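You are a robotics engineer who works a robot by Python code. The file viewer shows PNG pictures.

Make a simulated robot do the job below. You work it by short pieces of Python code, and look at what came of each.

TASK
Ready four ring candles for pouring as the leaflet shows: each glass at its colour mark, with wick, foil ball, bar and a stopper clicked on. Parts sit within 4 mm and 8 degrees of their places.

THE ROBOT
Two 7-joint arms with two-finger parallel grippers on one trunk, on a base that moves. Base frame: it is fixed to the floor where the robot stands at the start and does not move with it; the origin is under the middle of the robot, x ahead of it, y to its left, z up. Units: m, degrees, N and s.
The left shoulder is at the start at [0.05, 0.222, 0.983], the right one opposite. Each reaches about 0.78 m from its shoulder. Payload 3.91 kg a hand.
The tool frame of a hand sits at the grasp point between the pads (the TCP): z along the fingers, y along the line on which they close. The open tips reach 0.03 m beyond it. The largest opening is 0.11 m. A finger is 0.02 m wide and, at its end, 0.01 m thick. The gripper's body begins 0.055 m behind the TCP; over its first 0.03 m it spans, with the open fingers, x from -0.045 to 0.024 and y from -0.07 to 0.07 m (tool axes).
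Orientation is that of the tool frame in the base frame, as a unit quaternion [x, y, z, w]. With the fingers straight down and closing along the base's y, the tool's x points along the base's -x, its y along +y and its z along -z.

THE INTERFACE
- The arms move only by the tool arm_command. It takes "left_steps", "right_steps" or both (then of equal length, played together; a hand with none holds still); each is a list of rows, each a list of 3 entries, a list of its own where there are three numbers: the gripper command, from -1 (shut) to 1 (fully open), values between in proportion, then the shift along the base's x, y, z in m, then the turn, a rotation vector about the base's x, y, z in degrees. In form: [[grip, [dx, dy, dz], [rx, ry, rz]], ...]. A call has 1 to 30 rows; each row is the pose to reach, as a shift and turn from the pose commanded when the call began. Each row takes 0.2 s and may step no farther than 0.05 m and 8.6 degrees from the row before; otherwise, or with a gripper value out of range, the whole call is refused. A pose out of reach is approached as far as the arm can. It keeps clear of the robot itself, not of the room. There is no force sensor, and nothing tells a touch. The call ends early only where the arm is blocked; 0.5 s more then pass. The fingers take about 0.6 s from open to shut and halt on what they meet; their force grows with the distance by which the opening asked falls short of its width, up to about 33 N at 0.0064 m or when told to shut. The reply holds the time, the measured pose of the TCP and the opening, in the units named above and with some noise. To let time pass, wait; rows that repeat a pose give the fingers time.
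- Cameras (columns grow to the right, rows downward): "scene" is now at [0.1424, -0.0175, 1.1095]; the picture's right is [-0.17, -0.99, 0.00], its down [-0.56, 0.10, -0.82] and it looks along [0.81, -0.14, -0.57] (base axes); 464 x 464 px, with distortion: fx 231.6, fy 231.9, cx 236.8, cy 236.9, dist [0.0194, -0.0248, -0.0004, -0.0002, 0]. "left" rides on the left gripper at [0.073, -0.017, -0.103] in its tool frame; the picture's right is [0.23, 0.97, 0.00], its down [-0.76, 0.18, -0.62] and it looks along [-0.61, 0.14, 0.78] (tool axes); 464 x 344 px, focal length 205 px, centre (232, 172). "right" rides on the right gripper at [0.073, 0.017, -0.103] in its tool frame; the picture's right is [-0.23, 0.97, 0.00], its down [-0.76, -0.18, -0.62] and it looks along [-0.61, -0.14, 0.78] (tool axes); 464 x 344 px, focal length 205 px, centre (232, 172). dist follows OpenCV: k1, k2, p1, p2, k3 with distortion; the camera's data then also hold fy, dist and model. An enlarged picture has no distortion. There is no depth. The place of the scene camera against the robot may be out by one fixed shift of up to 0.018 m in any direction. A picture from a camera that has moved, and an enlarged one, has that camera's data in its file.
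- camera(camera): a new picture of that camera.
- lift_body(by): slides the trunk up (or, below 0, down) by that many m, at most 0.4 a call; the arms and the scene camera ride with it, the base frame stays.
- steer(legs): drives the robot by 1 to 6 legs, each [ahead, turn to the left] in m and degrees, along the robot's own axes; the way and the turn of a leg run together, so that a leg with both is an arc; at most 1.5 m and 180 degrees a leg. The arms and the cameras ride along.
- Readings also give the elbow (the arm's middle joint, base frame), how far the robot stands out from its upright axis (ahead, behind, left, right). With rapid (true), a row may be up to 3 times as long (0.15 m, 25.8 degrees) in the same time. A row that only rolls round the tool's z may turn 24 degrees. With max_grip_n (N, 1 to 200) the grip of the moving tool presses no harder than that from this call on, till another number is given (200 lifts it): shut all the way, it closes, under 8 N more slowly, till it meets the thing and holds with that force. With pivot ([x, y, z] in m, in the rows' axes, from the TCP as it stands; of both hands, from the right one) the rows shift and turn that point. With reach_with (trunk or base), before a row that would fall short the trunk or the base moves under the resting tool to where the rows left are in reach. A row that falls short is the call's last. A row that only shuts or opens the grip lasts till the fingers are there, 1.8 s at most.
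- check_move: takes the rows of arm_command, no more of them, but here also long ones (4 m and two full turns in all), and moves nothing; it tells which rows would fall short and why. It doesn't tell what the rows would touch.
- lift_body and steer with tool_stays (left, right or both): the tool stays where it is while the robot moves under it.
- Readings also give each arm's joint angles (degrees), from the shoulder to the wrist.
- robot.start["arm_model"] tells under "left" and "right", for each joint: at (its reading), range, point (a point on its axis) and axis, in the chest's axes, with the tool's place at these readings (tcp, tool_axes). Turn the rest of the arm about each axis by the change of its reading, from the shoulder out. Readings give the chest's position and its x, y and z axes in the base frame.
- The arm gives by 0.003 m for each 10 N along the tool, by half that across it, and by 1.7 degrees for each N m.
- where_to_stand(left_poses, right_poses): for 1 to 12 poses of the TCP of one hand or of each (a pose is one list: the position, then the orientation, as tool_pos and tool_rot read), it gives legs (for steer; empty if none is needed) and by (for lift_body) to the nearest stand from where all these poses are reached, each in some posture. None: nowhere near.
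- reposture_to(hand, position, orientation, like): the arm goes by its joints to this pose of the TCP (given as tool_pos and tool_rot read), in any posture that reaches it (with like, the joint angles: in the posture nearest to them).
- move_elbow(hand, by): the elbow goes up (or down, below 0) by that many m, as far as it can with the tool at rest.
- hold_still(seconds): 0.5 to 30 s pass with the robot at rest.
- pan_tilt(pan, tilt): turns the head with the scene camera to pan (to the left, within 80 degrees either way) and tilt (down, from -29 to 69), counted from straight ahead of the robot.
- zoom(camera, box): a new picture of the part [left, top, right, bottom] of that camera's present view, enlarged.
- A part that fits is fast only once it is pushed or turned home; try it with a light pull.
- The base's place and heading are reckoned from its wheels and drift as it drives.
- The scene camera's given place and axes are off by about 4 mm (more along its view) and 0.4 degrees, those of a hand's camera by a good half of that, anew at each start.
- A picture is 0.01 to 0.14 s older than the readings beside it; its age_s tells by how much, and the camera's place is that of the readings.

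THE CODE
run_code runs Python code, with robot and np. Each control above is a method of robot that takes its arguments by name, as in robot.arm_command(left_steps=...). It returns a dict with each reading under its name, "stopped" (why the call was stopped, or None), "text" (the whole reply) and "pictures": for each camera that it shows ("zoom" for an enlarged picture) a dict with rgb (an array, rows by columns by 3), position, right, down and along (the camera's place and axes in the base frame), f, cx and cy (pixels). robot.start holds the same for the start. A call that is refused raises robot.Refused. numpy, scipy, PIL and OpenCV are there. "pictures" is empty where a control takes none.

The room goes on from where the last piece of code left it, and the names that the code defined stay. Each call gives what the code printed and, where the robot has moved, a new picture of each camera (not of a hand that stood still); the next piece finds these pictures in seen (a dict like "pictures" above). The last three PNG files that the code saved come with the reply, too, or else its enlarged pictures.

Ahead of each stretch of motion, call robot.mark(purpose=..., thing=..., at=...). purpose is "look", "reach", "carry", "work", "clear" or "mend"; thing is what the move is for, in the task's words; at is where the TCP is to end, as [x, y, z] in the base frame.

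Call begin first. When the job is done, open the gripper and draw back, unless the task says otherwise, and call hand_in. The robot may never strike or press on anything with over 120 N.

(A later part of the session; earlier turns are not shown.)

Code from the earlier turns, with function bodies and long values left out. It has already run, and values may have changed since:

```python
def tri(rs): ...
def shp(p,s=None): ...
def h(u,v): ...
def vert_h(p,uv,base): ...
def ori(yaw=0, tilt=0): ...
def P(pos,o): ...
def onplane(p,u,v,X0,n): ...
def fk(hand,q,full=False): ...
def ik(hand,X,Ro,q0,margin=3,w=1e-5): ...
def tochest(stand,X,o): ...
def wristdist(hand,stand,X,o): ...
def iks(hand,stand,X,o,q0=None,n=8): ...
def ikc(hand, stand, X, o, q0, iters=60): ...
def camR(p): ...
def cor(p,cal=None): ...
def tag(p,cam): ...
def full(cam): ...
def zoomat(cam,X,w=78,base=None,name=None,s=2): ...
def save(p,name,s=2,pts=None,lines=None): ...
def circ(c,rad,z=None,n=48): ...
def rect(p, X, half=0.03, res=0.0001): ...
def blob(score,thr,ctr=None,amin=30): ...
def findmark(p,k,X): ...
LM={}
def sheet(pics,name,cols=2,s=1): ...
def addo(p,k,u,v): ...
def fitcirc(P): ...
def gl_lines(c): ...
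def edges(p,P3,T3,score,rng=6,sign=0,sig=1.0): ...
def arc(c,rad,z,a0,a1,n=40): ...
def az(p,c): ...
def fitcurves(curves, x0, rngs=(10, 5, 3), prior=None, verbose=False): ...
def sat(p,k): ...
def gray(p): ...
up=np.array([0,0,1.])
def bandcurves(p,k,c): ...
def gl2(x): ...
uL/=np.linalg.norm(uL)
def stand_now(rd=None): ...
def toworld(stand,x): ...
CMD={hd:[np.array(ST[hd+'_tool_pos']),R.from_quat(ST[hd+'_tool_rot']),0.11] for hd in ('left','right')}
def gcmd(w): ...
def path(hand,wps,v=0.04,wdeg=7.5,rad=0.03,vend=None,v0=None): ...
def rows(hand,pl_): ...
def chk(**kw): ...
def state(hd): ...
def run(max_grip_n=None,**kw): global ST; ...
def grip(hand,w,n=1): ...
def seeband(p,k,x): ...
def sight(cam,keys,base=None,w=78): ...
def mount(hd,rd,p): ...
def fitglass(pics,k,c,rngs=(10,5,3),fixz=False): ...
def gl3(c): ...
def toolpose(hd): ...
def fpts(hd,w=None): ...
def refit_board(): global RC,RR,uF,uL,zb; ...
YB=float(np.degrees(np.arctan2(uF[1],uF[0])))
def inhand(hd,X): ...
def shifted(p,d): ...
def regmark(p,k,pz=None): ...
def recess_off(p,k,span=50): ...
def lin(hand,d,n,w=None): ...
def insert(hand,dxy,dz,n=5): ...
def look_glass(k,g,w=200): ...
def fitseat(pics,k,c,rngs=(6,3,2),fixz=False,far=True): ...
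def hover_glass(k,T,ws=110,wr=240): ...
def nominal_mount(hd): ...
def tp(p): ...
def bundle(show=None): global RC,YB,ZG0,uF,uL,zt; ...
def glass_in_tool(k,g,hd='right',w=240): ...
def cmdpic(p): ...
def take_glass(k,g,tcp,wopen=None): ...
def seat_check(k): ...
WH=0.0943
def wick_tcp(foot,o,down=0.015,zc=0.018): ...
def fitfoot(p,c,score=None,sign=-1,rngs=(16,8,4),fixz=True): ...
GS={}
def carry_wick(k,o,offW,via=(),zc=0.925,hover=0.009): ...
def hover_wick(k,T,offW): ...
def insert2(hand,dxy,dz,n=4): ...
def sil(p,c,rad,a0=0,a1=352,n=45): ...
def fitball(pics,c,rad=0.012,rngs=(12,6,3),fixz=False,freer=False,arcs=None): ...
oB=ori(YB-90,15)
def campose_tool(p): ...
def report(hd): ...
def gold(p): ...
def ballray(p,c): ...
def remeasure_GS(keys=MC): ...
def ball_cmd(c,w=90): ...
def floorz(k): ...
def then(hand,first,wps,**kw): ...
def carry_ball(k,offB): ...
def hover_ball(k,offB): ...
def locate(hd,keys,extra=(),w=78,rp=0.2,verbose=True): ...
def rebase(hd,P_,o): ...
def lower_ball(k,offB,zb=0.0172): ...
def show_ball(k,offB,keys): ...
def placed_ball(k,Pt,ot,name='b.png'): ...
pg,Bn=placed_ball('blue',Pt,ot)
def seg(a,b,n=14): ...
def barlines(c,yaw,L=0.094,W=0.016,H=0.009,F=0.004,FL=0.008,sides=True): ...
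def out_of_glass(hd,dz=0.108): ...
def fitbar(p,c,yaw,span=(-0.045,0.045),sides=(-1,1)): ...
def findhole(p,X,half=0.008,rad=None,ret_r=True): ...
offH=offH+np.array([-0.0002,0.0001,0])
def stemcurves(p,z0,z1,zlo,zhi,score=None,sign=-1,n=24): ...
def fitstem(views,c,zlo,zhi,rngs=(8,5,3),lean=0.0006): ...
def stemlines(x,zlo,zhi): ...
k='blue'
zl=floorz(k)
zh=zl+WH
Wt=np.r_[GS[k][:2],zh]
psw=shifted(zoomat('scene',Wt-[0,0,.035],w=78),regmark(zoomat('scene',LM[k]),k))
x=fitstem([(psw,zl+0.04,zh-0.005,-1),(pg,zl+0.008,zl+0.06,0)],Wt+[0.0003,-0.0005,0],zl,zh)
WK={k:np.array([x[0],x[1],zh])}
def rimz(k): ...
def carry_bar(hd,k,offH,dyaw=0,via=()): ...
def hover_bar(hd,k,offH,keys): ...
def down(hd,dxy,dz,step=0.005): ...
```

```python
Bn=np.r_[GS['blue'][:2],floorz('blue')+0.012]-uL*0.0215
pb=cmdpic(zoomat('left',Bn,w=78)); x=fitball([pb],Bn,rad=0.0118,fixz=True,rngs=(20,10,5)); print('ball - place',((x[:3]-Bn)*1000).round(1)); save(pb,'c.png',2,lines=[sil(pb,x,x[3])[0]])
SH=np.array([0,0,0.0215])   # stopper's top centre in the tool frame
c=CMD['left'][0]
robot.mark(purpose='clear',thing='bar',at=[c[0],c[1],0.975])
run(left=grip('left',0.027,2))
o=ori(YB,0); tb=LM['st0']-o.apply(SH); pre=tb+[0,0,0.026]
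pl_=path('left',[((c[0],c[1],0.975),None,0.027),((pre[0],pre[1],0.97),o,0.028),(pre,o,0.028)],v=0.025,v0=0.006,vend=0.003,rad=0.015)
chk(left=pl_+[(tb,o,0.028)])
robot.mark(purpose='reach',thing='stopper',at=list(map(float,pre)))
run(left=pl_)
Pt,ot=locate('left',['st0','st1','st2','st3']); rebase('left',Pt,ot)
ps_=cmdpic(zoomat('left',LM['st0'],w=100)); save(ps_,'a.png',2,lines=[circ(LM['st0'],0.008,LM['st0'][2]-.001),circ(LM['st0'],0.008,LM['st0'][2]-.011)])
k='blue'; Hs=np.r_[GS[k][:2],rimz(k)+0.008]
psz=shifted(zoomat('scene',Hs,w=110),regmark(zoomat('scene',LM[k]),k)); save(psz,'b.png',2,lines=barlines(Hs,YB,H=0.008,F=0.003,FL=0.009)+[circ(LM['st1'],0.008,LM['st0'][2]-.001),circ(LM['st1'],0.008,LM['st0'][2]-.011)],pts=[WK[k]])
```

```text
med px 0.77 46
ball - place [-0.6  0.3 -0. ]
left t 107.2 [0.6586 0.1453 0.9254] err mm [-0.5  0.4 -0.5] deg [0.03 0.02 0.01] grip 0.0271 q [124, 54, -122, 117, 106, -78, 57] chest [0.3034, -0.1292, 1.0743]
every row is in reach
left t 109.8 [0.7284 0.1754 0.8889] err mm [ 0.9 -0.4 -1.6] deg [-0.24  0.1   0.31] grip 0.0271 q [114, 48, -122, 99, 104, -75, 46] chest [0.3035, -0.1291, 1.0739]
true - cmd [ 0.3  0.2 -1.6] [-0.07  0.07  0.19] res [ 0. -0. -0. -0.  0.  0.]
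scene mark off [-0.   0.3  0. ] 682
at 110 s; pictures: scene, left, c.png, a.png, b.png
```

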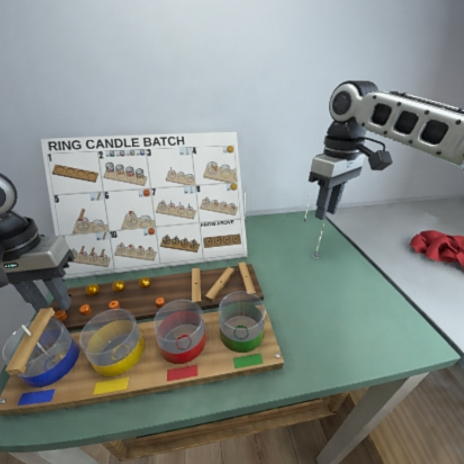

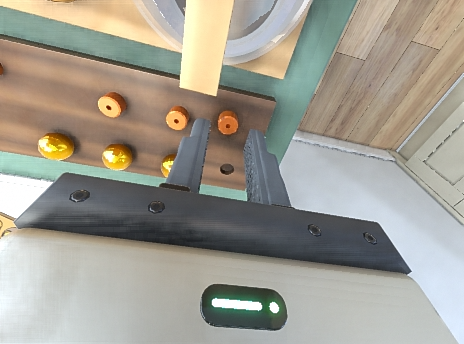

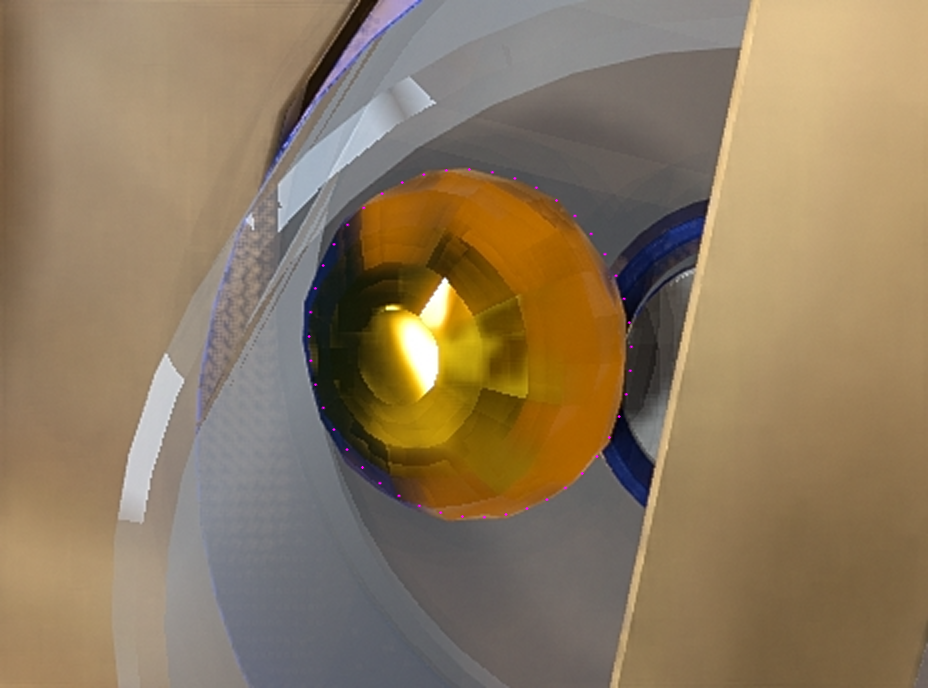

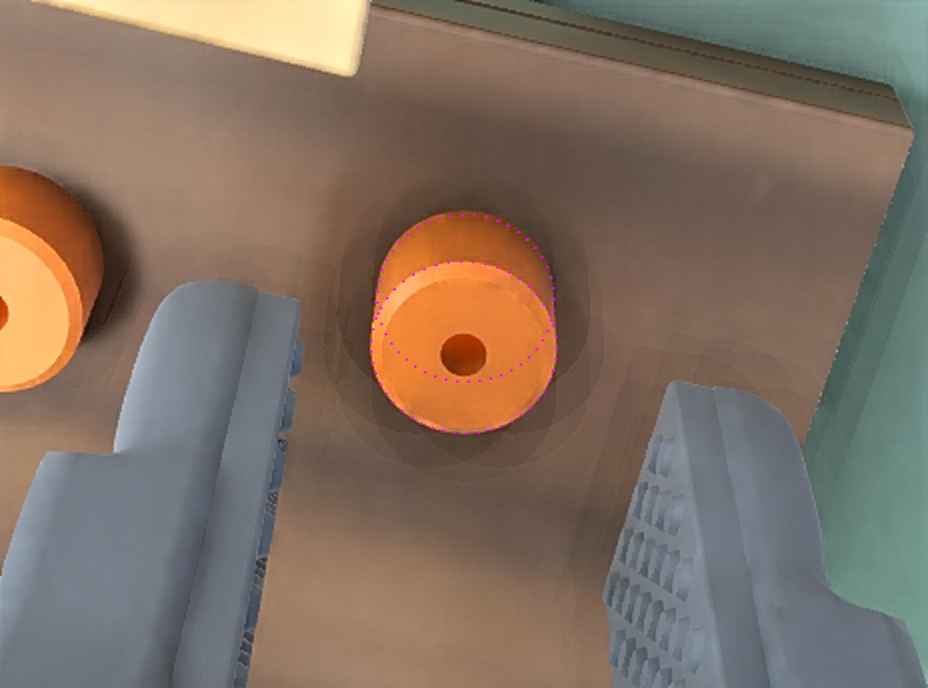

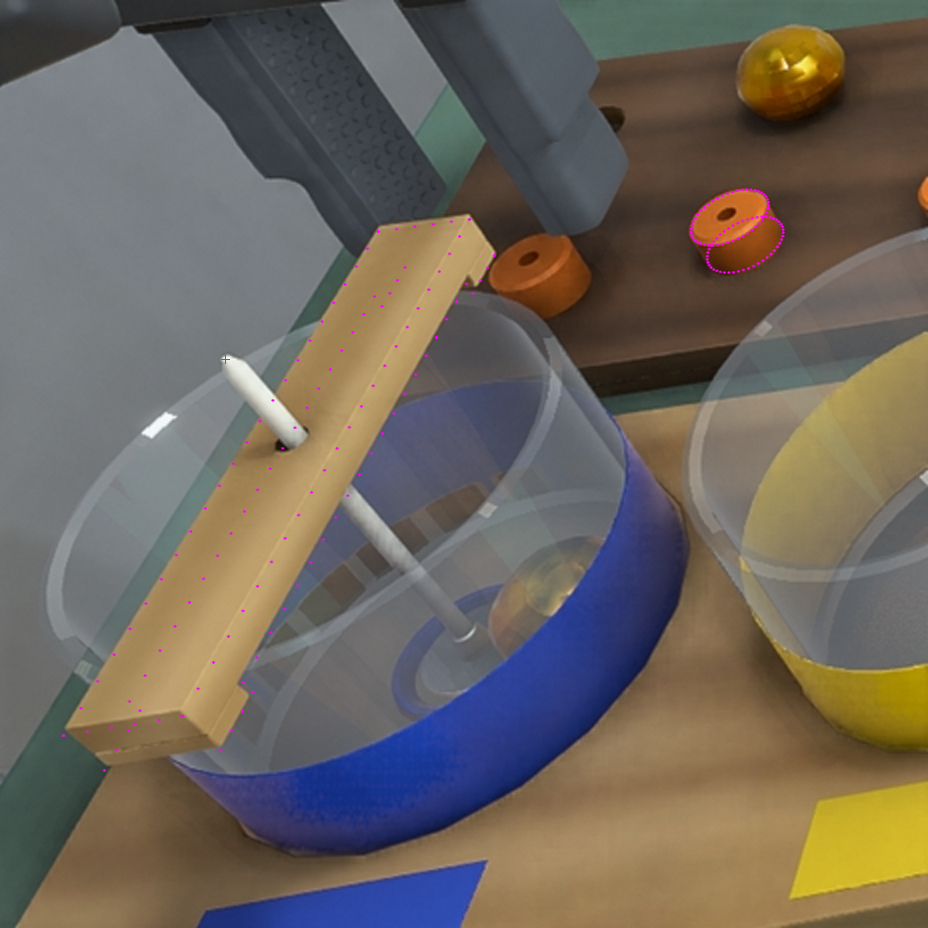

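```python
def take_stopper(hd,key,o,keys,bias=(0,0,0)):
    tb=LM[key]-o.apply(SH)+np.array(bias)
    robot.mark(purpose='reach',thing='stopper',at=list(map(float,tb)))
    run(**{hd:path(hd,[(tb,o,None)],v=0.012,vend=0.003)})
    Pt,ot=locate(hd,keys+[key]); d=ot.inv().apply(LM[key]-Pt); print('stopper in tool',(d*1000).round(1))
    save(zoomat(hd,LM[key],w=120),'c.png',2)
    assert abs(d[0])<0.003 and abs(d[1])<0.003 and abs(d[2]-SH[2])<0.002
    run(**{hd:grip(hd,0.0)},max_grip_n=200)
    Pt,ot=locate(hd,keys); rebase(hd,Pt,ot)
    pb=cmdpic(zoomat(hd,LM[key],w=78)); Hh,sz=findhole(pb,LM[key],rad=0.0018); offS=inhand(hd,Hh); print(((Hh-LM[key])*1000).round(2),round(sz,2),'in tool',(offS*1000).round(2))
    save(pb,'a.png',2,lines=[circ(Hh,0.0018,n=24),circ(Hh,0.008,Hh[2]-.001),circ(Hh,0.008,Hh[2]-.012)])
    return offS
offS=take_stopper('left','st0',ori(YB,0),['st1','st2','st3'],bias=(0,0,-0.0005))
```

```text
left t 110.9 [0.7268 0.1751 0.8653] err mm [-0.7 -0.7  1.3] deg [-0.24  0.1   0.31] grip 0.0271 q [112, 47, -124, 99, 103, -71, 46] chest [0.3037, -0.1284, 1.075]
true - cmd [ 0.1 -0.1  0.6] [-0.12  0.06  0.19] res [-0. -0.  0.  0. -0.  0.]
stopper in tool [ 0.1  0.2 21.6]
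left t 111.5 [0.7269 0.1751 0.8653] err mm [-0.6 -0.7  1.3] deg [-0.24  0.1   0.31] grip 0.0146 q [112, 47, -124, 99, 103, -71, 46] chest [0.3037, -0.1284, 1.075]
true - cmd [ 0.2 -0.   0.6] [-0.12  0.06  0.2 ] res [-0.  0.  0.  0.]
[0.03 0.06 0.  ] 3.98 in tool [ 0.13  0.18 21.58]
at 112 s; pictures: scene, left, c.png, a.png
```

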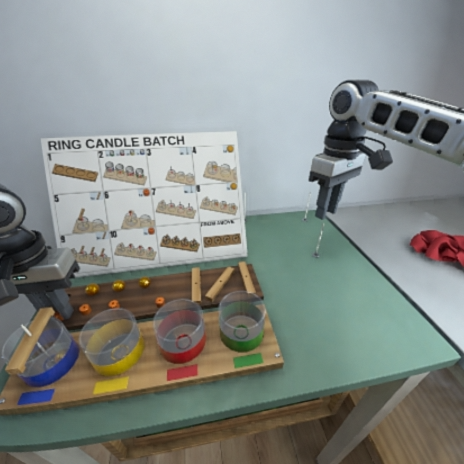

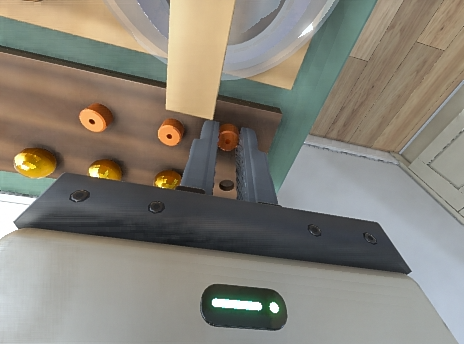

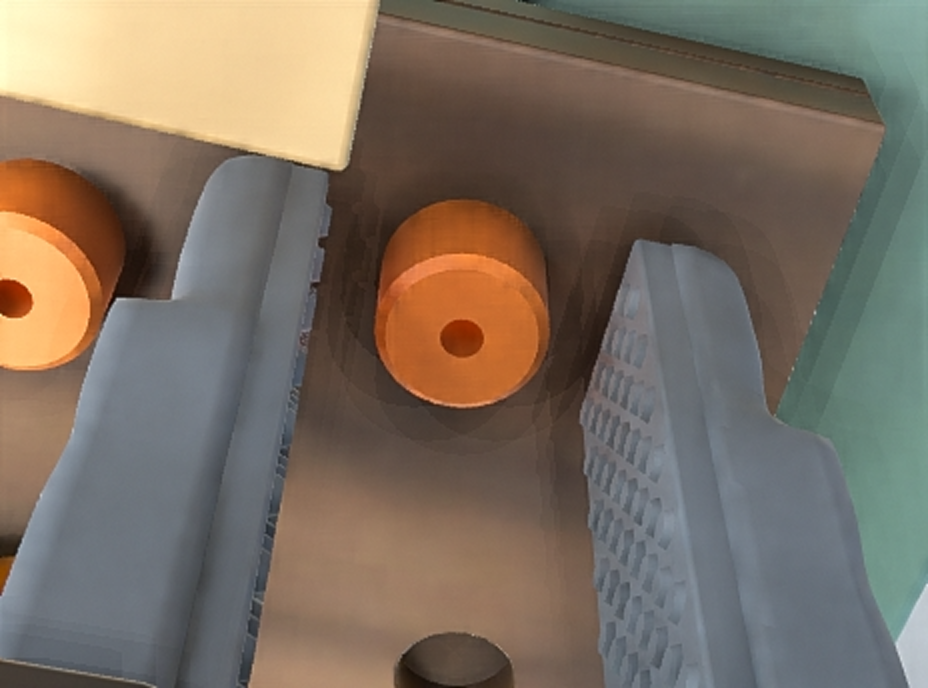

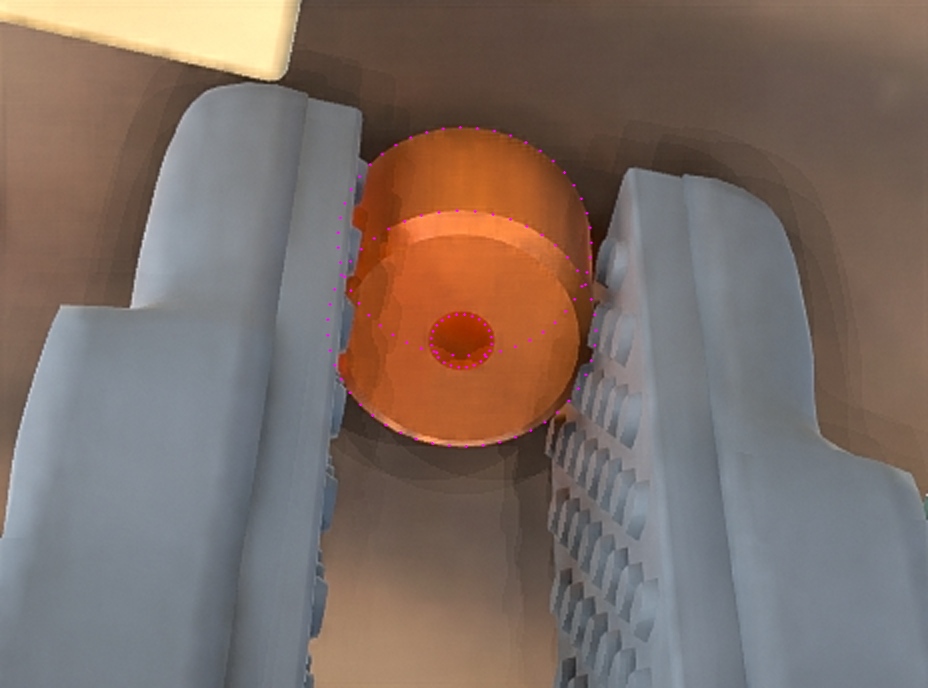

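```python
def carry_stopper(hd,k,offS,yaw,via=()):
    o=ori(yaw,0); T=WK[k]+[0,0,0.0155]; tcp=T-o.apply(offS); c=CMD[hd][0]; zc=tcp[2]+0.018
    pl_=path(hd,[((c[0],c[1],zc),None)]+list(via)+[((tcp[0],tcp[1],zc),o),(tcp,o)],v=0.03,rad=0.012,vend=0.002,v0=0.008)
    chk(**{hd:pl_+[(tcp-[0,0,.03],o,0)]})
    robot.mark(purpose='carry',thing='stopper',at=list(map(float,tcp-[0,0,.026])))
    run(**{hd:pl_})
def stlines(Hh): return [circ(Hh,0.002,n=20),circ(Hh,0.008,Hh[2]-.001),circ(Hh,0.008,Hh[2]-.012)]
def hover_stopper(hd,k,offS,keys,fit=True):
    Pt,ot=locate(hd,keys); rebase(hd,Pt,ot); Hh=Pt+ot.apply(offS); zb=rimz(k)+0.0085
    ph=cmdpic(zoomat(hd,Hh-[0,0,.015],w=78))
    psz=shifted(zoomat('scene',Hh-[0,0,.015],w=60),regmark(zoomat('scene',LM[k]),k))
    if fit:
        H2,sz=findhole(ph,Hh,half=0.006,rad=0.002); print('hole seen - expected',None if H2 is None else ((H2-Hh)*1000).round(2),round(sz,2))
        x=fitstem([(ph,zb+0.002,zb+0.009,-1),(psz,zb+0.003,zb+0.014,-1)],WK[k],floorz(k),WK[k][2],lean=0.0001); print('wick now - before',((x[:2]-WK[k][:2])*1000).round(2),'r',round(x[4]*1000,2))
        Wn=np.r_[x[:2],WK[k][2]]
    else: Wn=WK[k]
    L=stlines(Hh)+[seg([Wn[0],Wn[1],zb],Wn,12),circ([Wn[0],Wn[1],zb],0.0023,n=16)]
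    save(ph,'a.png',2,lines=L); save(psz,'b.png',2,lines=L)
    print('hole - wick',((Hh-Wn)*1000).round(2),'bottom above bar',round((Hh[2]-0.012-zb)*1000,1)); return Hh,Wn
carry_stopper('left','blue',offS,YB)
Hh,Wn=hover_stopper('left','blue',offS,['blue','yel','st1','st2','st3'])
```

```text
every row is in reach
left t 113.8 [0.6429 0.1427 0.9634] err mm [-0.9  0.2  1.3] deg [ 0.11  0.01 -0.04] grip 0.0146 q [128, 55, -119, 119, 110, -83, 58] chest [0.3034, -0.1285, 1.0758]
skip yel 615.6
skip st1 0
true - cmd [-0.7  0.5  0.5] [ 0.16 -0.04 -0.11] res [ 0. -0. -0.  0.  0. -0.]
scene mark off [-0.   0.1  0. ] 683
hole seen - expected [-0.01 -0.    0.  ] 3.99
med px 0.18 91
wick now - before [-0.22 -0.58] r 1.51
hole - wick [-0.51  1.12 15.97] bottom above bar 26.9
at 114 s; pictures: scene, left, a.png, b.png
```

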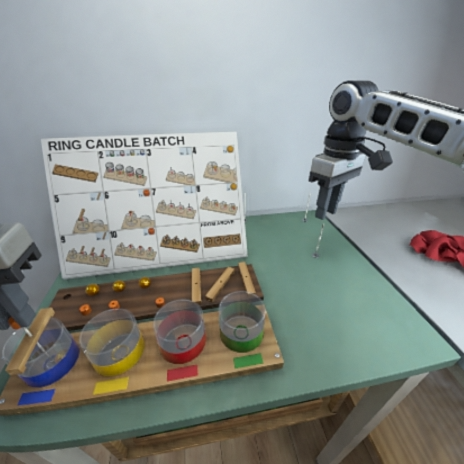

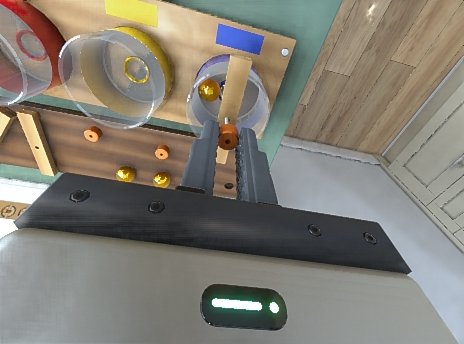

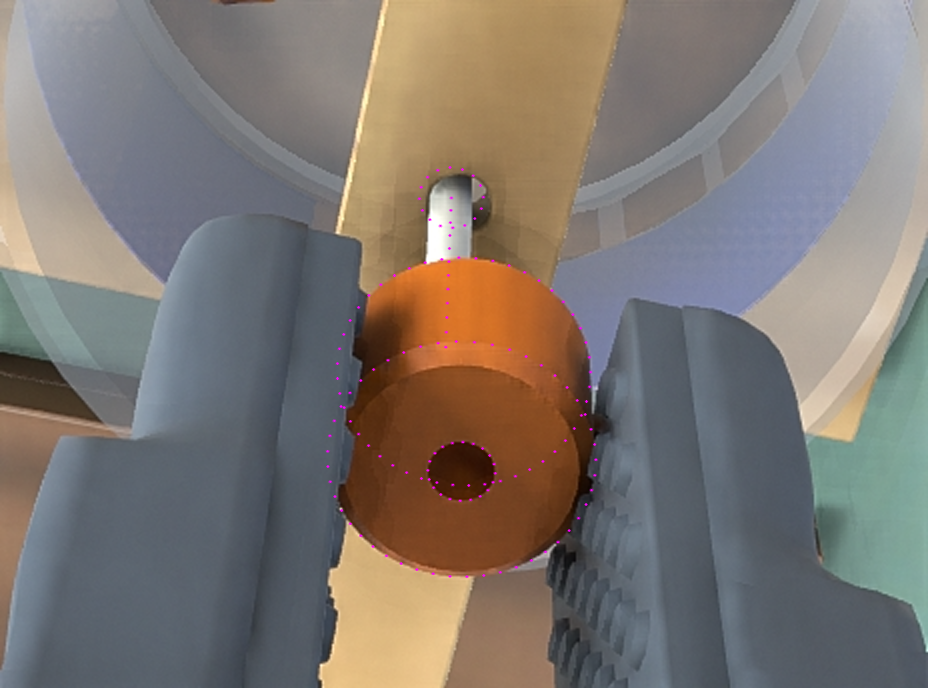

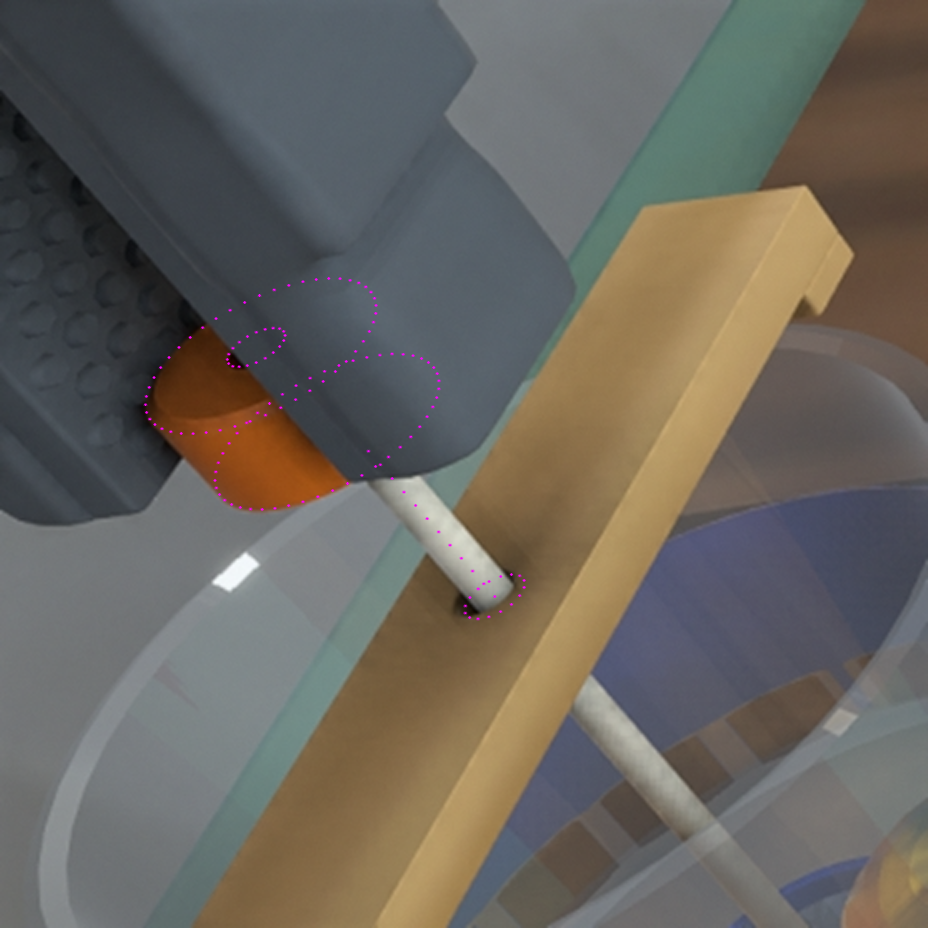

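```python
WK['blue']=Wn
run(left=down('left',(0.0005,-0.0009),-0.0268))
cmd_seat=CMD['left'][0].copy()
def peek(hd,k,offS,keys):
    keep=list(CMD[hd]); Hh,Wn=hover_stopper(hd,k,offS,keys,fit=False); CMD[hd]=keep; return Hh
Hh=peek('left','blue',offS,['blue','st2','st3','bar1'])
```

```text
left t 115.6 [0.644  0.1412 0.9376] err mm [ 0.4 -0.9  1.8] deg [-0.15 -0.07  0.06] grip 0.0146 q [125, 56, -120, 120, 106, -80, 59] chest [0.3032, -0.1286, 1.0758]
skip bar1 4.7
true - cmd [ 0.2 -0.3  1. ] [-0.04 -0.06 -0.04] res [ 0.1 -0.  -0.   0.   0.  -0. ]
scene mark off [0.1 0.3 0. ] 683
hole - wick [ 0.2  -0.1  -9.78] bottom above bar 1.1
at 116 s; pictures: scene, left, a.png, b.png
```

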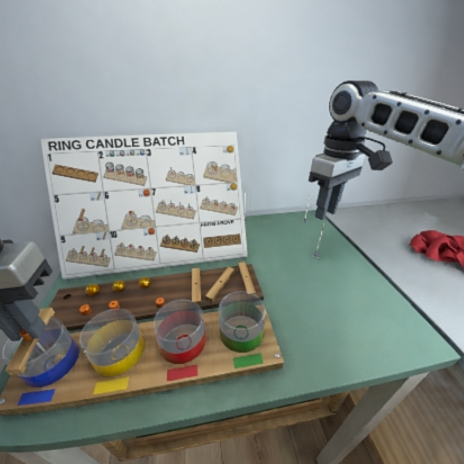

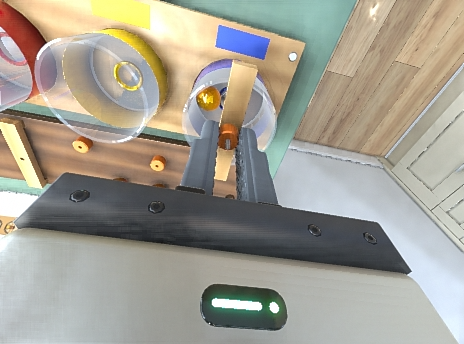

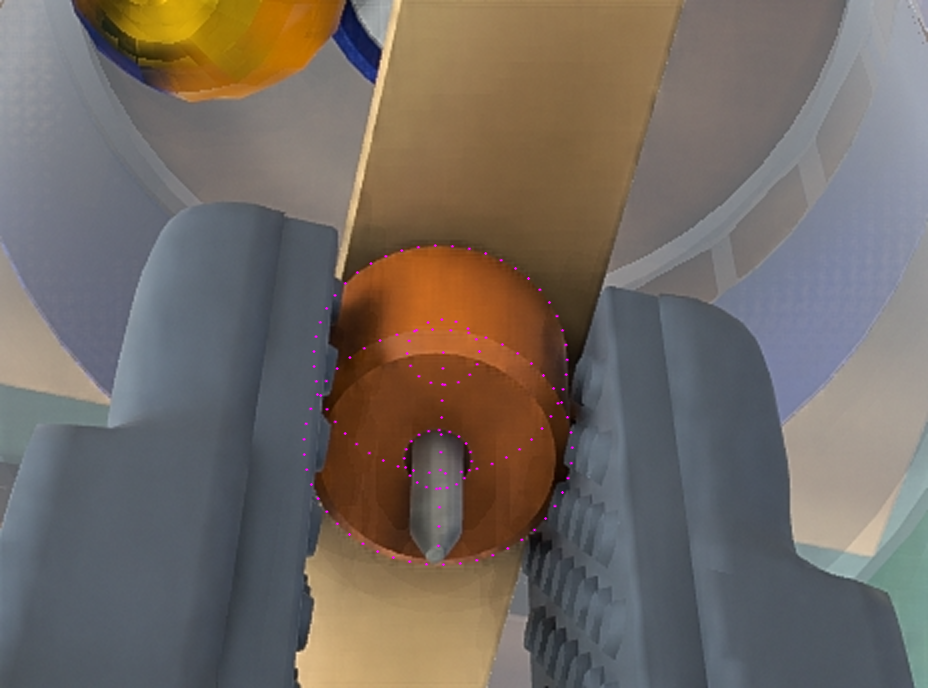

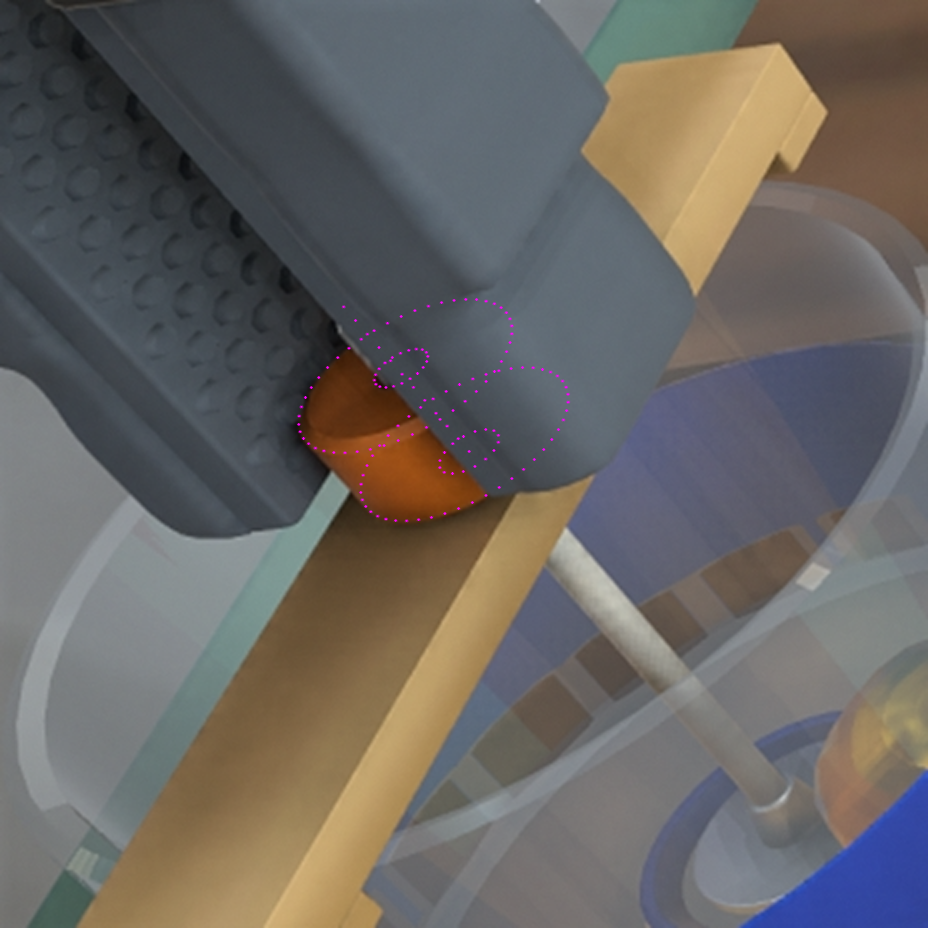

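```python
BOXS=[190,96,268,154]
def tipview(hd,name=None,box=None):
    p=tag(robot.zoom(camera=hd,box=box or [189,108,267,166])['pictures']['zoom'],hd)
    if name: save(p,name,2)
    return p
v0=tipview('left')
robot.mark(purpose='work',thing='stopper',at=list(map(float,CMD['left'][0]-[0,0,.001])))
pl_=lin('left',(0,0,-0.005),3); run(left=pl_)
Hh=peek('left','blue',offS,['blue','st2','st3'])
v1=tipview('left'); sheet([v0,v1],'c.png')
```

```text
left t 116.4 [0.6443 0.1393 0.936 ] err mm [ 0.7 -2.8  5.2] deg [-0.14 -0.19  0.06] grip 0.0146 q [125, 55, -120, 120, 106, -80, 59] chest [0.3026, -0.1289, 1.0753]
true - cmd [ 0.4 -0.8  5.5] [-0.01 -0.22 -0.03] res [ 0.1 -0.  -0.1  0.1  0.  -0. ]
scene mark off [0.1 0.1 0. ] 683
hole - wick [  0.52  -0.61 -10.37] bottom above bar 0.5
at 116 s; pictures: scene, a.png, b.png, c.png
```

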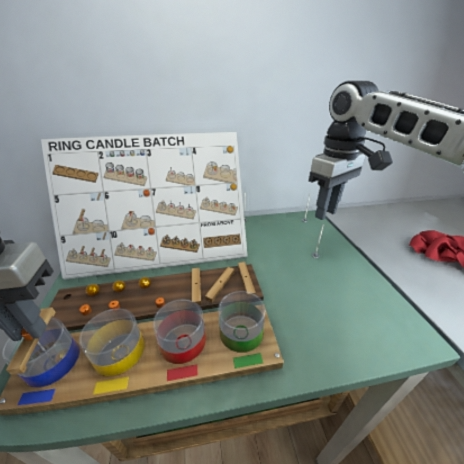

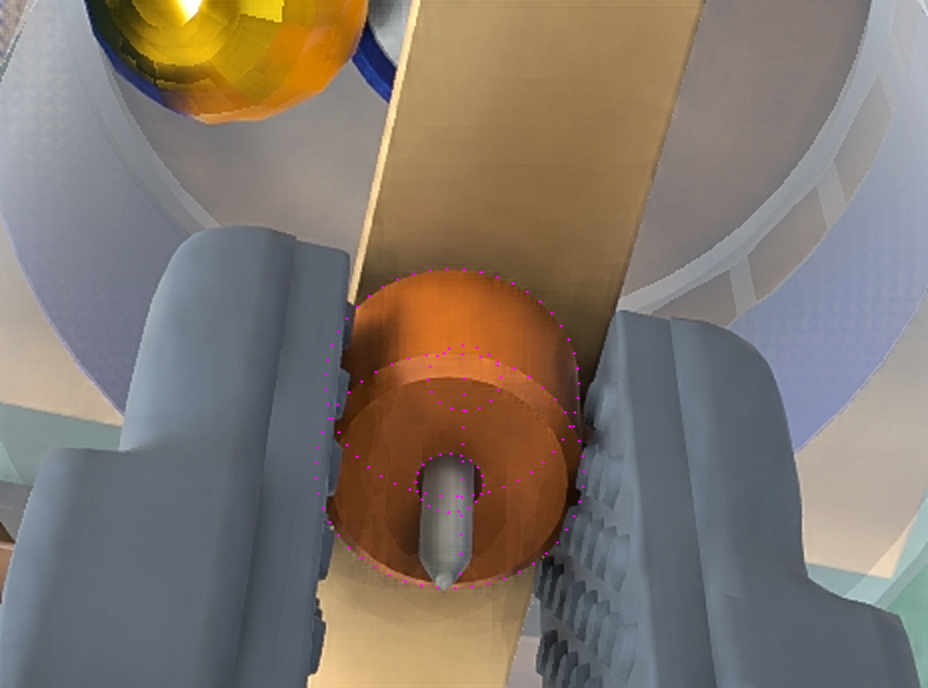

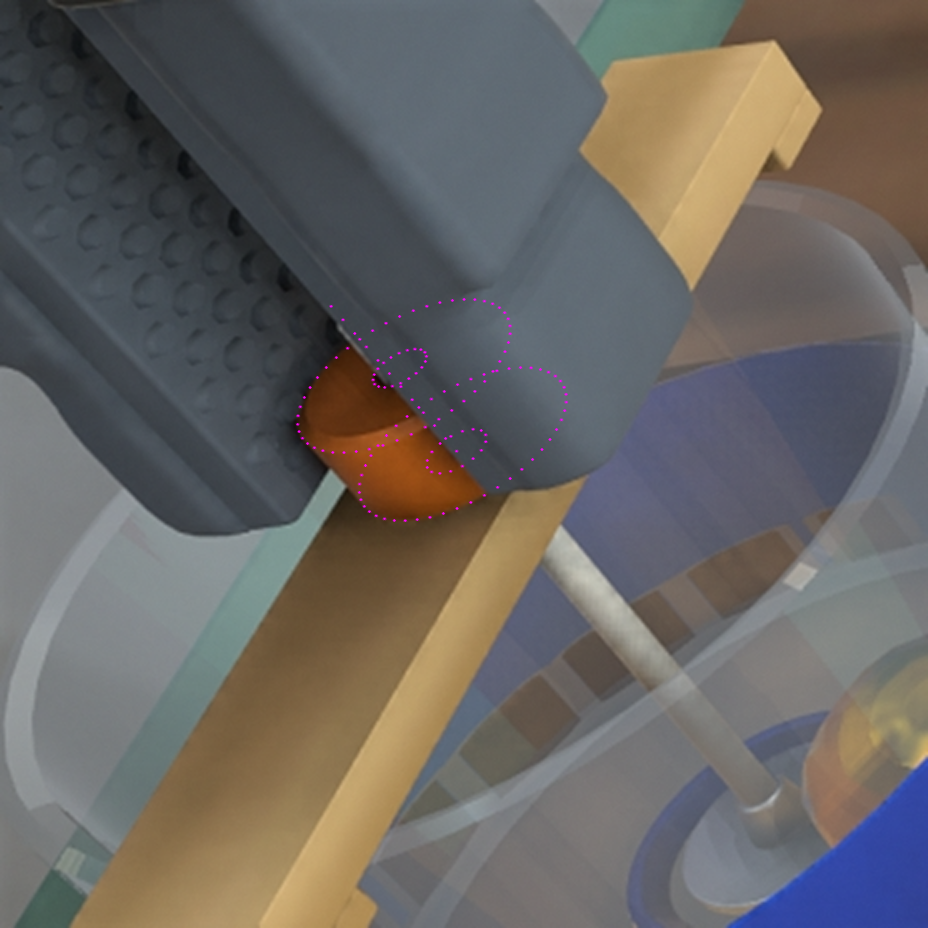

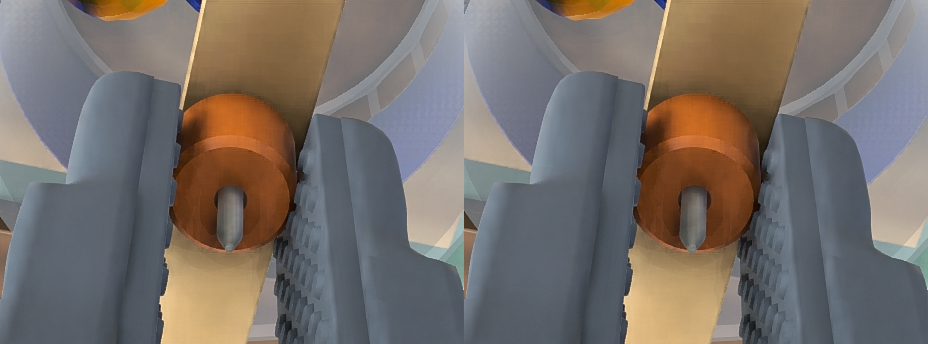

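```python
robot.mark(purpose='work',thing='stopper (light pull to check)',at=list(map(float,CMD['left'][0]+[0,0,.0085])))
run(left=lin('left',(0,0,0.0085),3))
Hh=peek('left','blue',offS,['blue','st2','st3'])
v2=tipview('left'); sheet([v1,v2],'c.png')
```

```text
left t 117.4 [0.6442 0.1408 0.9393] err mm [ 0.6 -1.3  0. ] deg [-0.04 -0.06  0.06] grip 0.0146 q [126, 55, -122, 120, 107, -80, 59] chest [0.3039, -0.128, 1.0748]
true - cmd [ 0.3 -0.4 -0.3] [ 0.03  0.01 -0.07] res [ 0. -0. -0.  0.  0. -0.]
scene mark off [0.  0.2 0. ] 683
hole - wick [ 0.31 -0.18 -7.64] bottom above bar 3.3
at 117 s; pictures: scene, a.png, b.png, c.png
```

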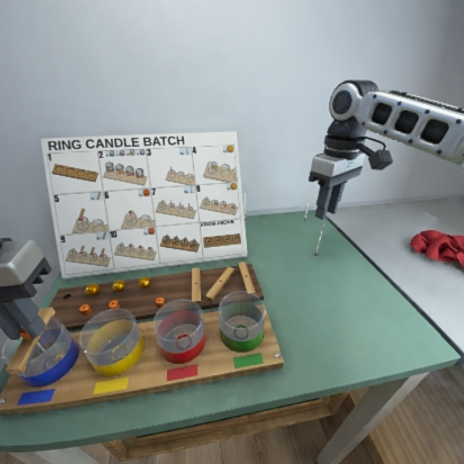

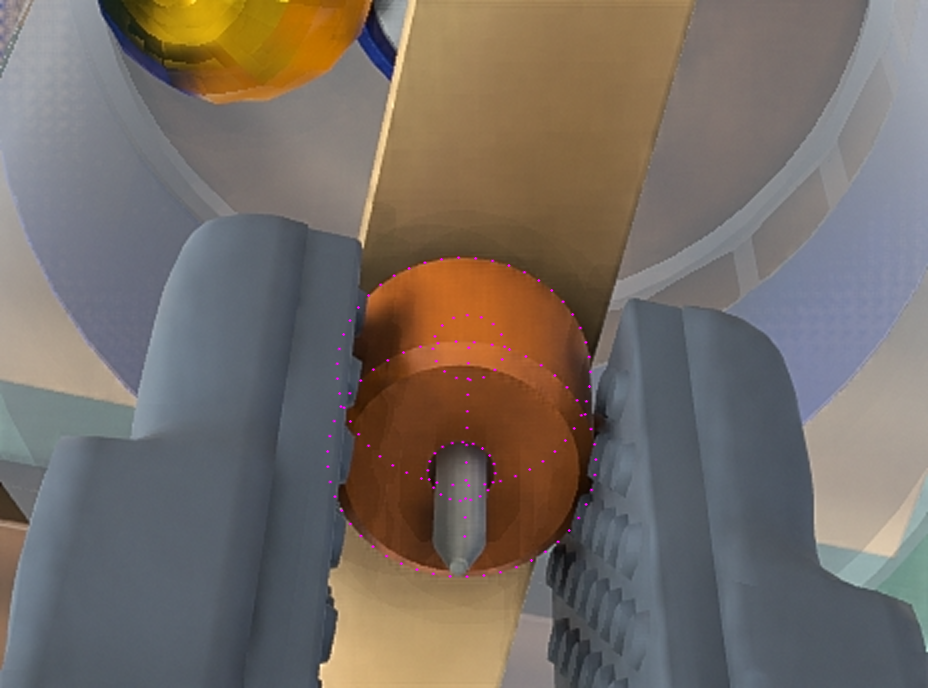

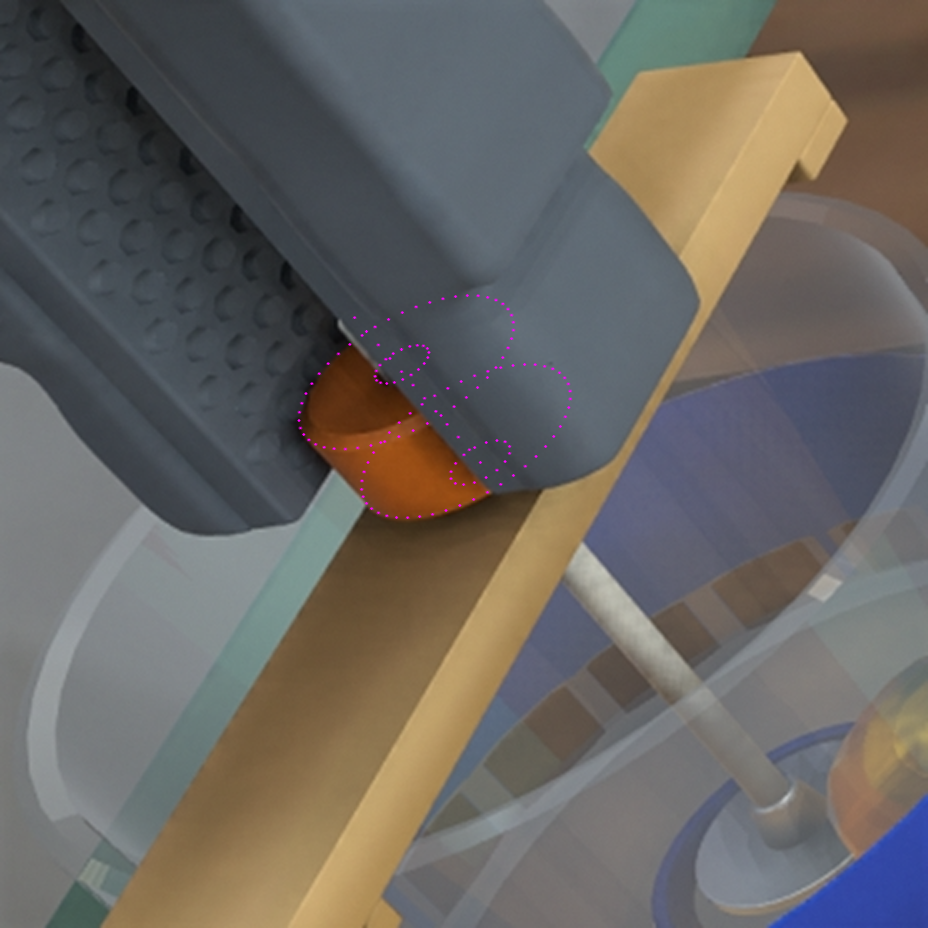

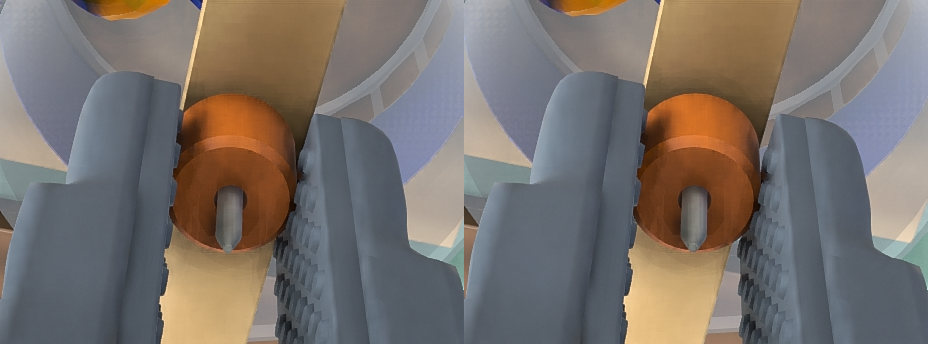

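```python
robot.mark(purpose='clear',thing='stopper',at=[0.76,0.25,0.98])
run(left=lin('left',(-0.0003,0.0003,-0.0031),2))
run(left=grip('left',0.028,2))
wf=LM['wBf'].copy()
pf=cmdpic(zoomat('right',wf,w=78)); wc=fitfoot(pf,wf); print('wick B',((wc-wf)*1000).round(1))
tcpW=wick_tcp(wc,CMD['right'][1])
c=CMD['left'][0]
pl_=path('left',[((c[0],c[1],0.985),None,0.028),((0.76,0.25,0.98),oB,0.036)],v=0.035,v0=0.006,rad=0.015)
pr=path('right',[(tcpW,None,0.03)],v=0.015,vend=0.003)
robot.mark(purpose='reach',thing='wick',at=list(map(float,tcpW)))
run(left=pl_,right=pr)
pf=cmdpic(zoomat('right',wc,w=78)); w2=fitfoot(pf,wc); print(((w2-wc)*1000).round(1),'in tool',inhand('right',w2))
pw=cmdpic(zoomat('right',wc+[0,0,.05],w=200)); save(pw,'a.png',2,pts=[w2,w2+[0,0,WH-.001],w2+[0,0,.07]],lines=[circ(w2,0.009,n=24)])
k='blue'; Hs=np.r_[GS[k][:2],rimz(k)+0.0085]
psz=shifted(zoomat('scene',Hs-[0,0,.02],w=110),regmark(zoomat('scene',LM[k]),k)); save(psz,'b.png',2,lines=barlines(Hs,YB,H=0.008,F=0.003,FL=0.009)+stlines(Hs+[0,0,.012]))
```

```text
left t 118.1 [0.645  0.1429 0.9369] err mm [1.7 0.5 0.7] deg [-0.14 -0.19  0.06] grip 0.0146 q [126, 55, -122, 120, 107, -80, 59] chest [0.3039, -0.1281, 1.075]
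left t 118.9 [0.6447 0.142  0.9369] err mm [ 1.4 -0.4  0.7] deg [-0.03 -0.18  0.06] grip 0.0277 q [126, 55, -122, 120, 106, -79, 59] chest [0.304, -0.128, 1.0749]
med px 0.27 46
wick B [ 0.6 -0.8  0. ]
left t 122.6 [0.7615 0.2485 0.9805] err mm [ 1.5 -1.5  0.5] deg [ 0.1  -0.05 -0.33] grip 0.0354 q [113, 54, -108, 78, 116, -88, -68] chest [0.3042, -0.1285, 1.0746]
right t 122.6 [ 0.9002 -0.3494  0.9169] err mm [ 1.4  1.5 -0.5] deg [-0.03  0.11  0.28] grip 0.0306 q [93, 39, -89, 64, 91, -94, -4] chest [0.3042, -0.1285, 1.0746]
med px 0.49 46
[ 0. -0.  0.] in tool [-0.     -0.      0.0963]
scene mark off [0.  0.3 0. ] 683
at 123 s; pictures: scene, right, left, a.png, b.png
```

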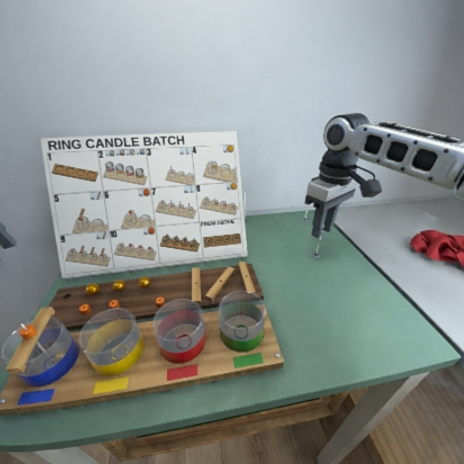

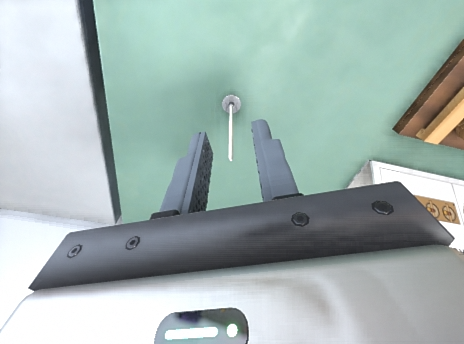

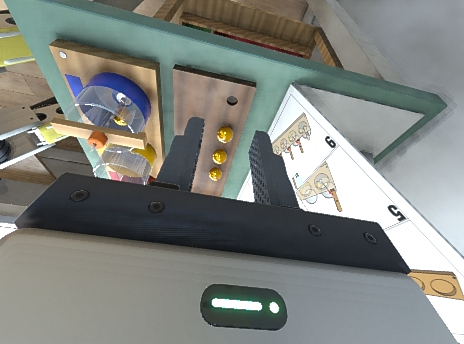

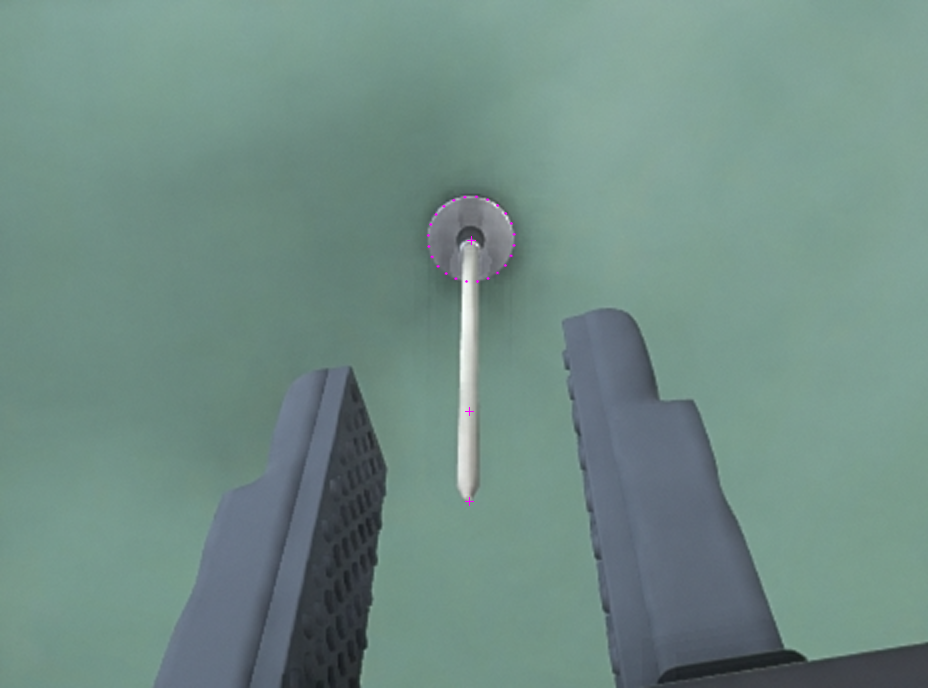

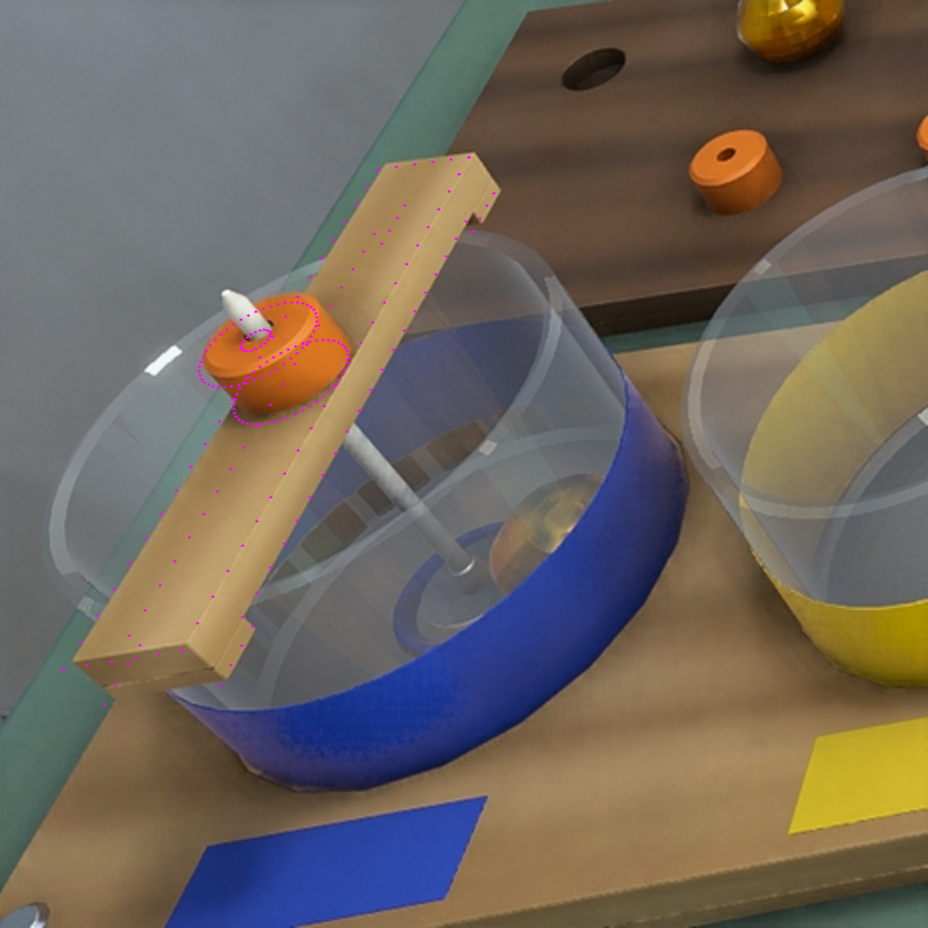

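```python
def grip_wick(w2,box=78):
    run(right=grip('right',0.0),max_grip_n=15)
    pf=cmdpic(zoomat('right',w2,w=box)); w3=fitfoot(pf,w2); print(((w3-w2)*1000).round(1),'in tool',inhand('right',w3))
    save(pf,'c.png',2,lines=[circ(w3,0.009,n=24)])
    assert np.linalg.norm(w3-w2)<0.003
    return inhand('right',w3)
def hover_wick(k,offW,keys):
    Pt,ot=locate('right',keys); rebase('right',Pt,ot)
    F=Pt+ot.apply(offW)
    pf=cmdpic(zoomat('right',F,w=78))
    save(pf,'a.png',2,lines=[circ(F,0.009,n=24),circ(GS[k],0.0097,floorz(k),24),circ(GS[k],0.0125,floorz(k)+.003,24)])
    psz=shifted(zoomat('scene',F+[0,0,.01],w=78),regmark(zoomat('scene',LM[k]),k))
    save(psz,'b.png',2,lines=[circ(F,0.009,n=24),circ(GS[k],0.0125,floorz(k)+.003,24)],pts=[F+[0,0,.05]])
    d=F-np.r_[GS[k][:2],floorz(k)+0.001]; print('foot - seat',(d*1000).round(1)); return d
offW=grip_wick(w2)
T=carry_wick('yel',ori(50,0),offW)
d=hover_wick('yel',offW,['yel','blue','st1','st2','st3','bar1'])
```

```text
right t 124.1 [ 0.9003 -0.3495  0.9168] err mm [ 1.5  1.4 -0.6] deg [-0.03  0.11  0.28] grip 0.0017 q [93, 39, -89, 64, 91, -94, -4] chest [0.3043, -0.1285, 1.0746]
med px 0.51 46
[0. 0. 0.] in tool [-0.     -0.      0.0963]
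every row is in reach
right t 128.3 [0.6552 0.047  0.9373] err mm [-0.8  1.9  0.2] deg [-0.15  0.06  0.05] grip 0.0021 q [98, -9, -89, 78, 98, -91, 45] chest [0.304, -0.1283, 1.0747]
skip st1 0
skip st2 0
skip bar1 4.7
true - cmd [-1.   1.3 -1. ] [-0.15  0.03  0.05] res [ 0.1  0.1 -0.  -0.1  0.  -0. ]
scene mark off [0.  0.2 0. ] 686
foot - seat [-1.1  1.1  8. ]
at 128 s; pictures: scene, right, c.png, a.png, b.png
```

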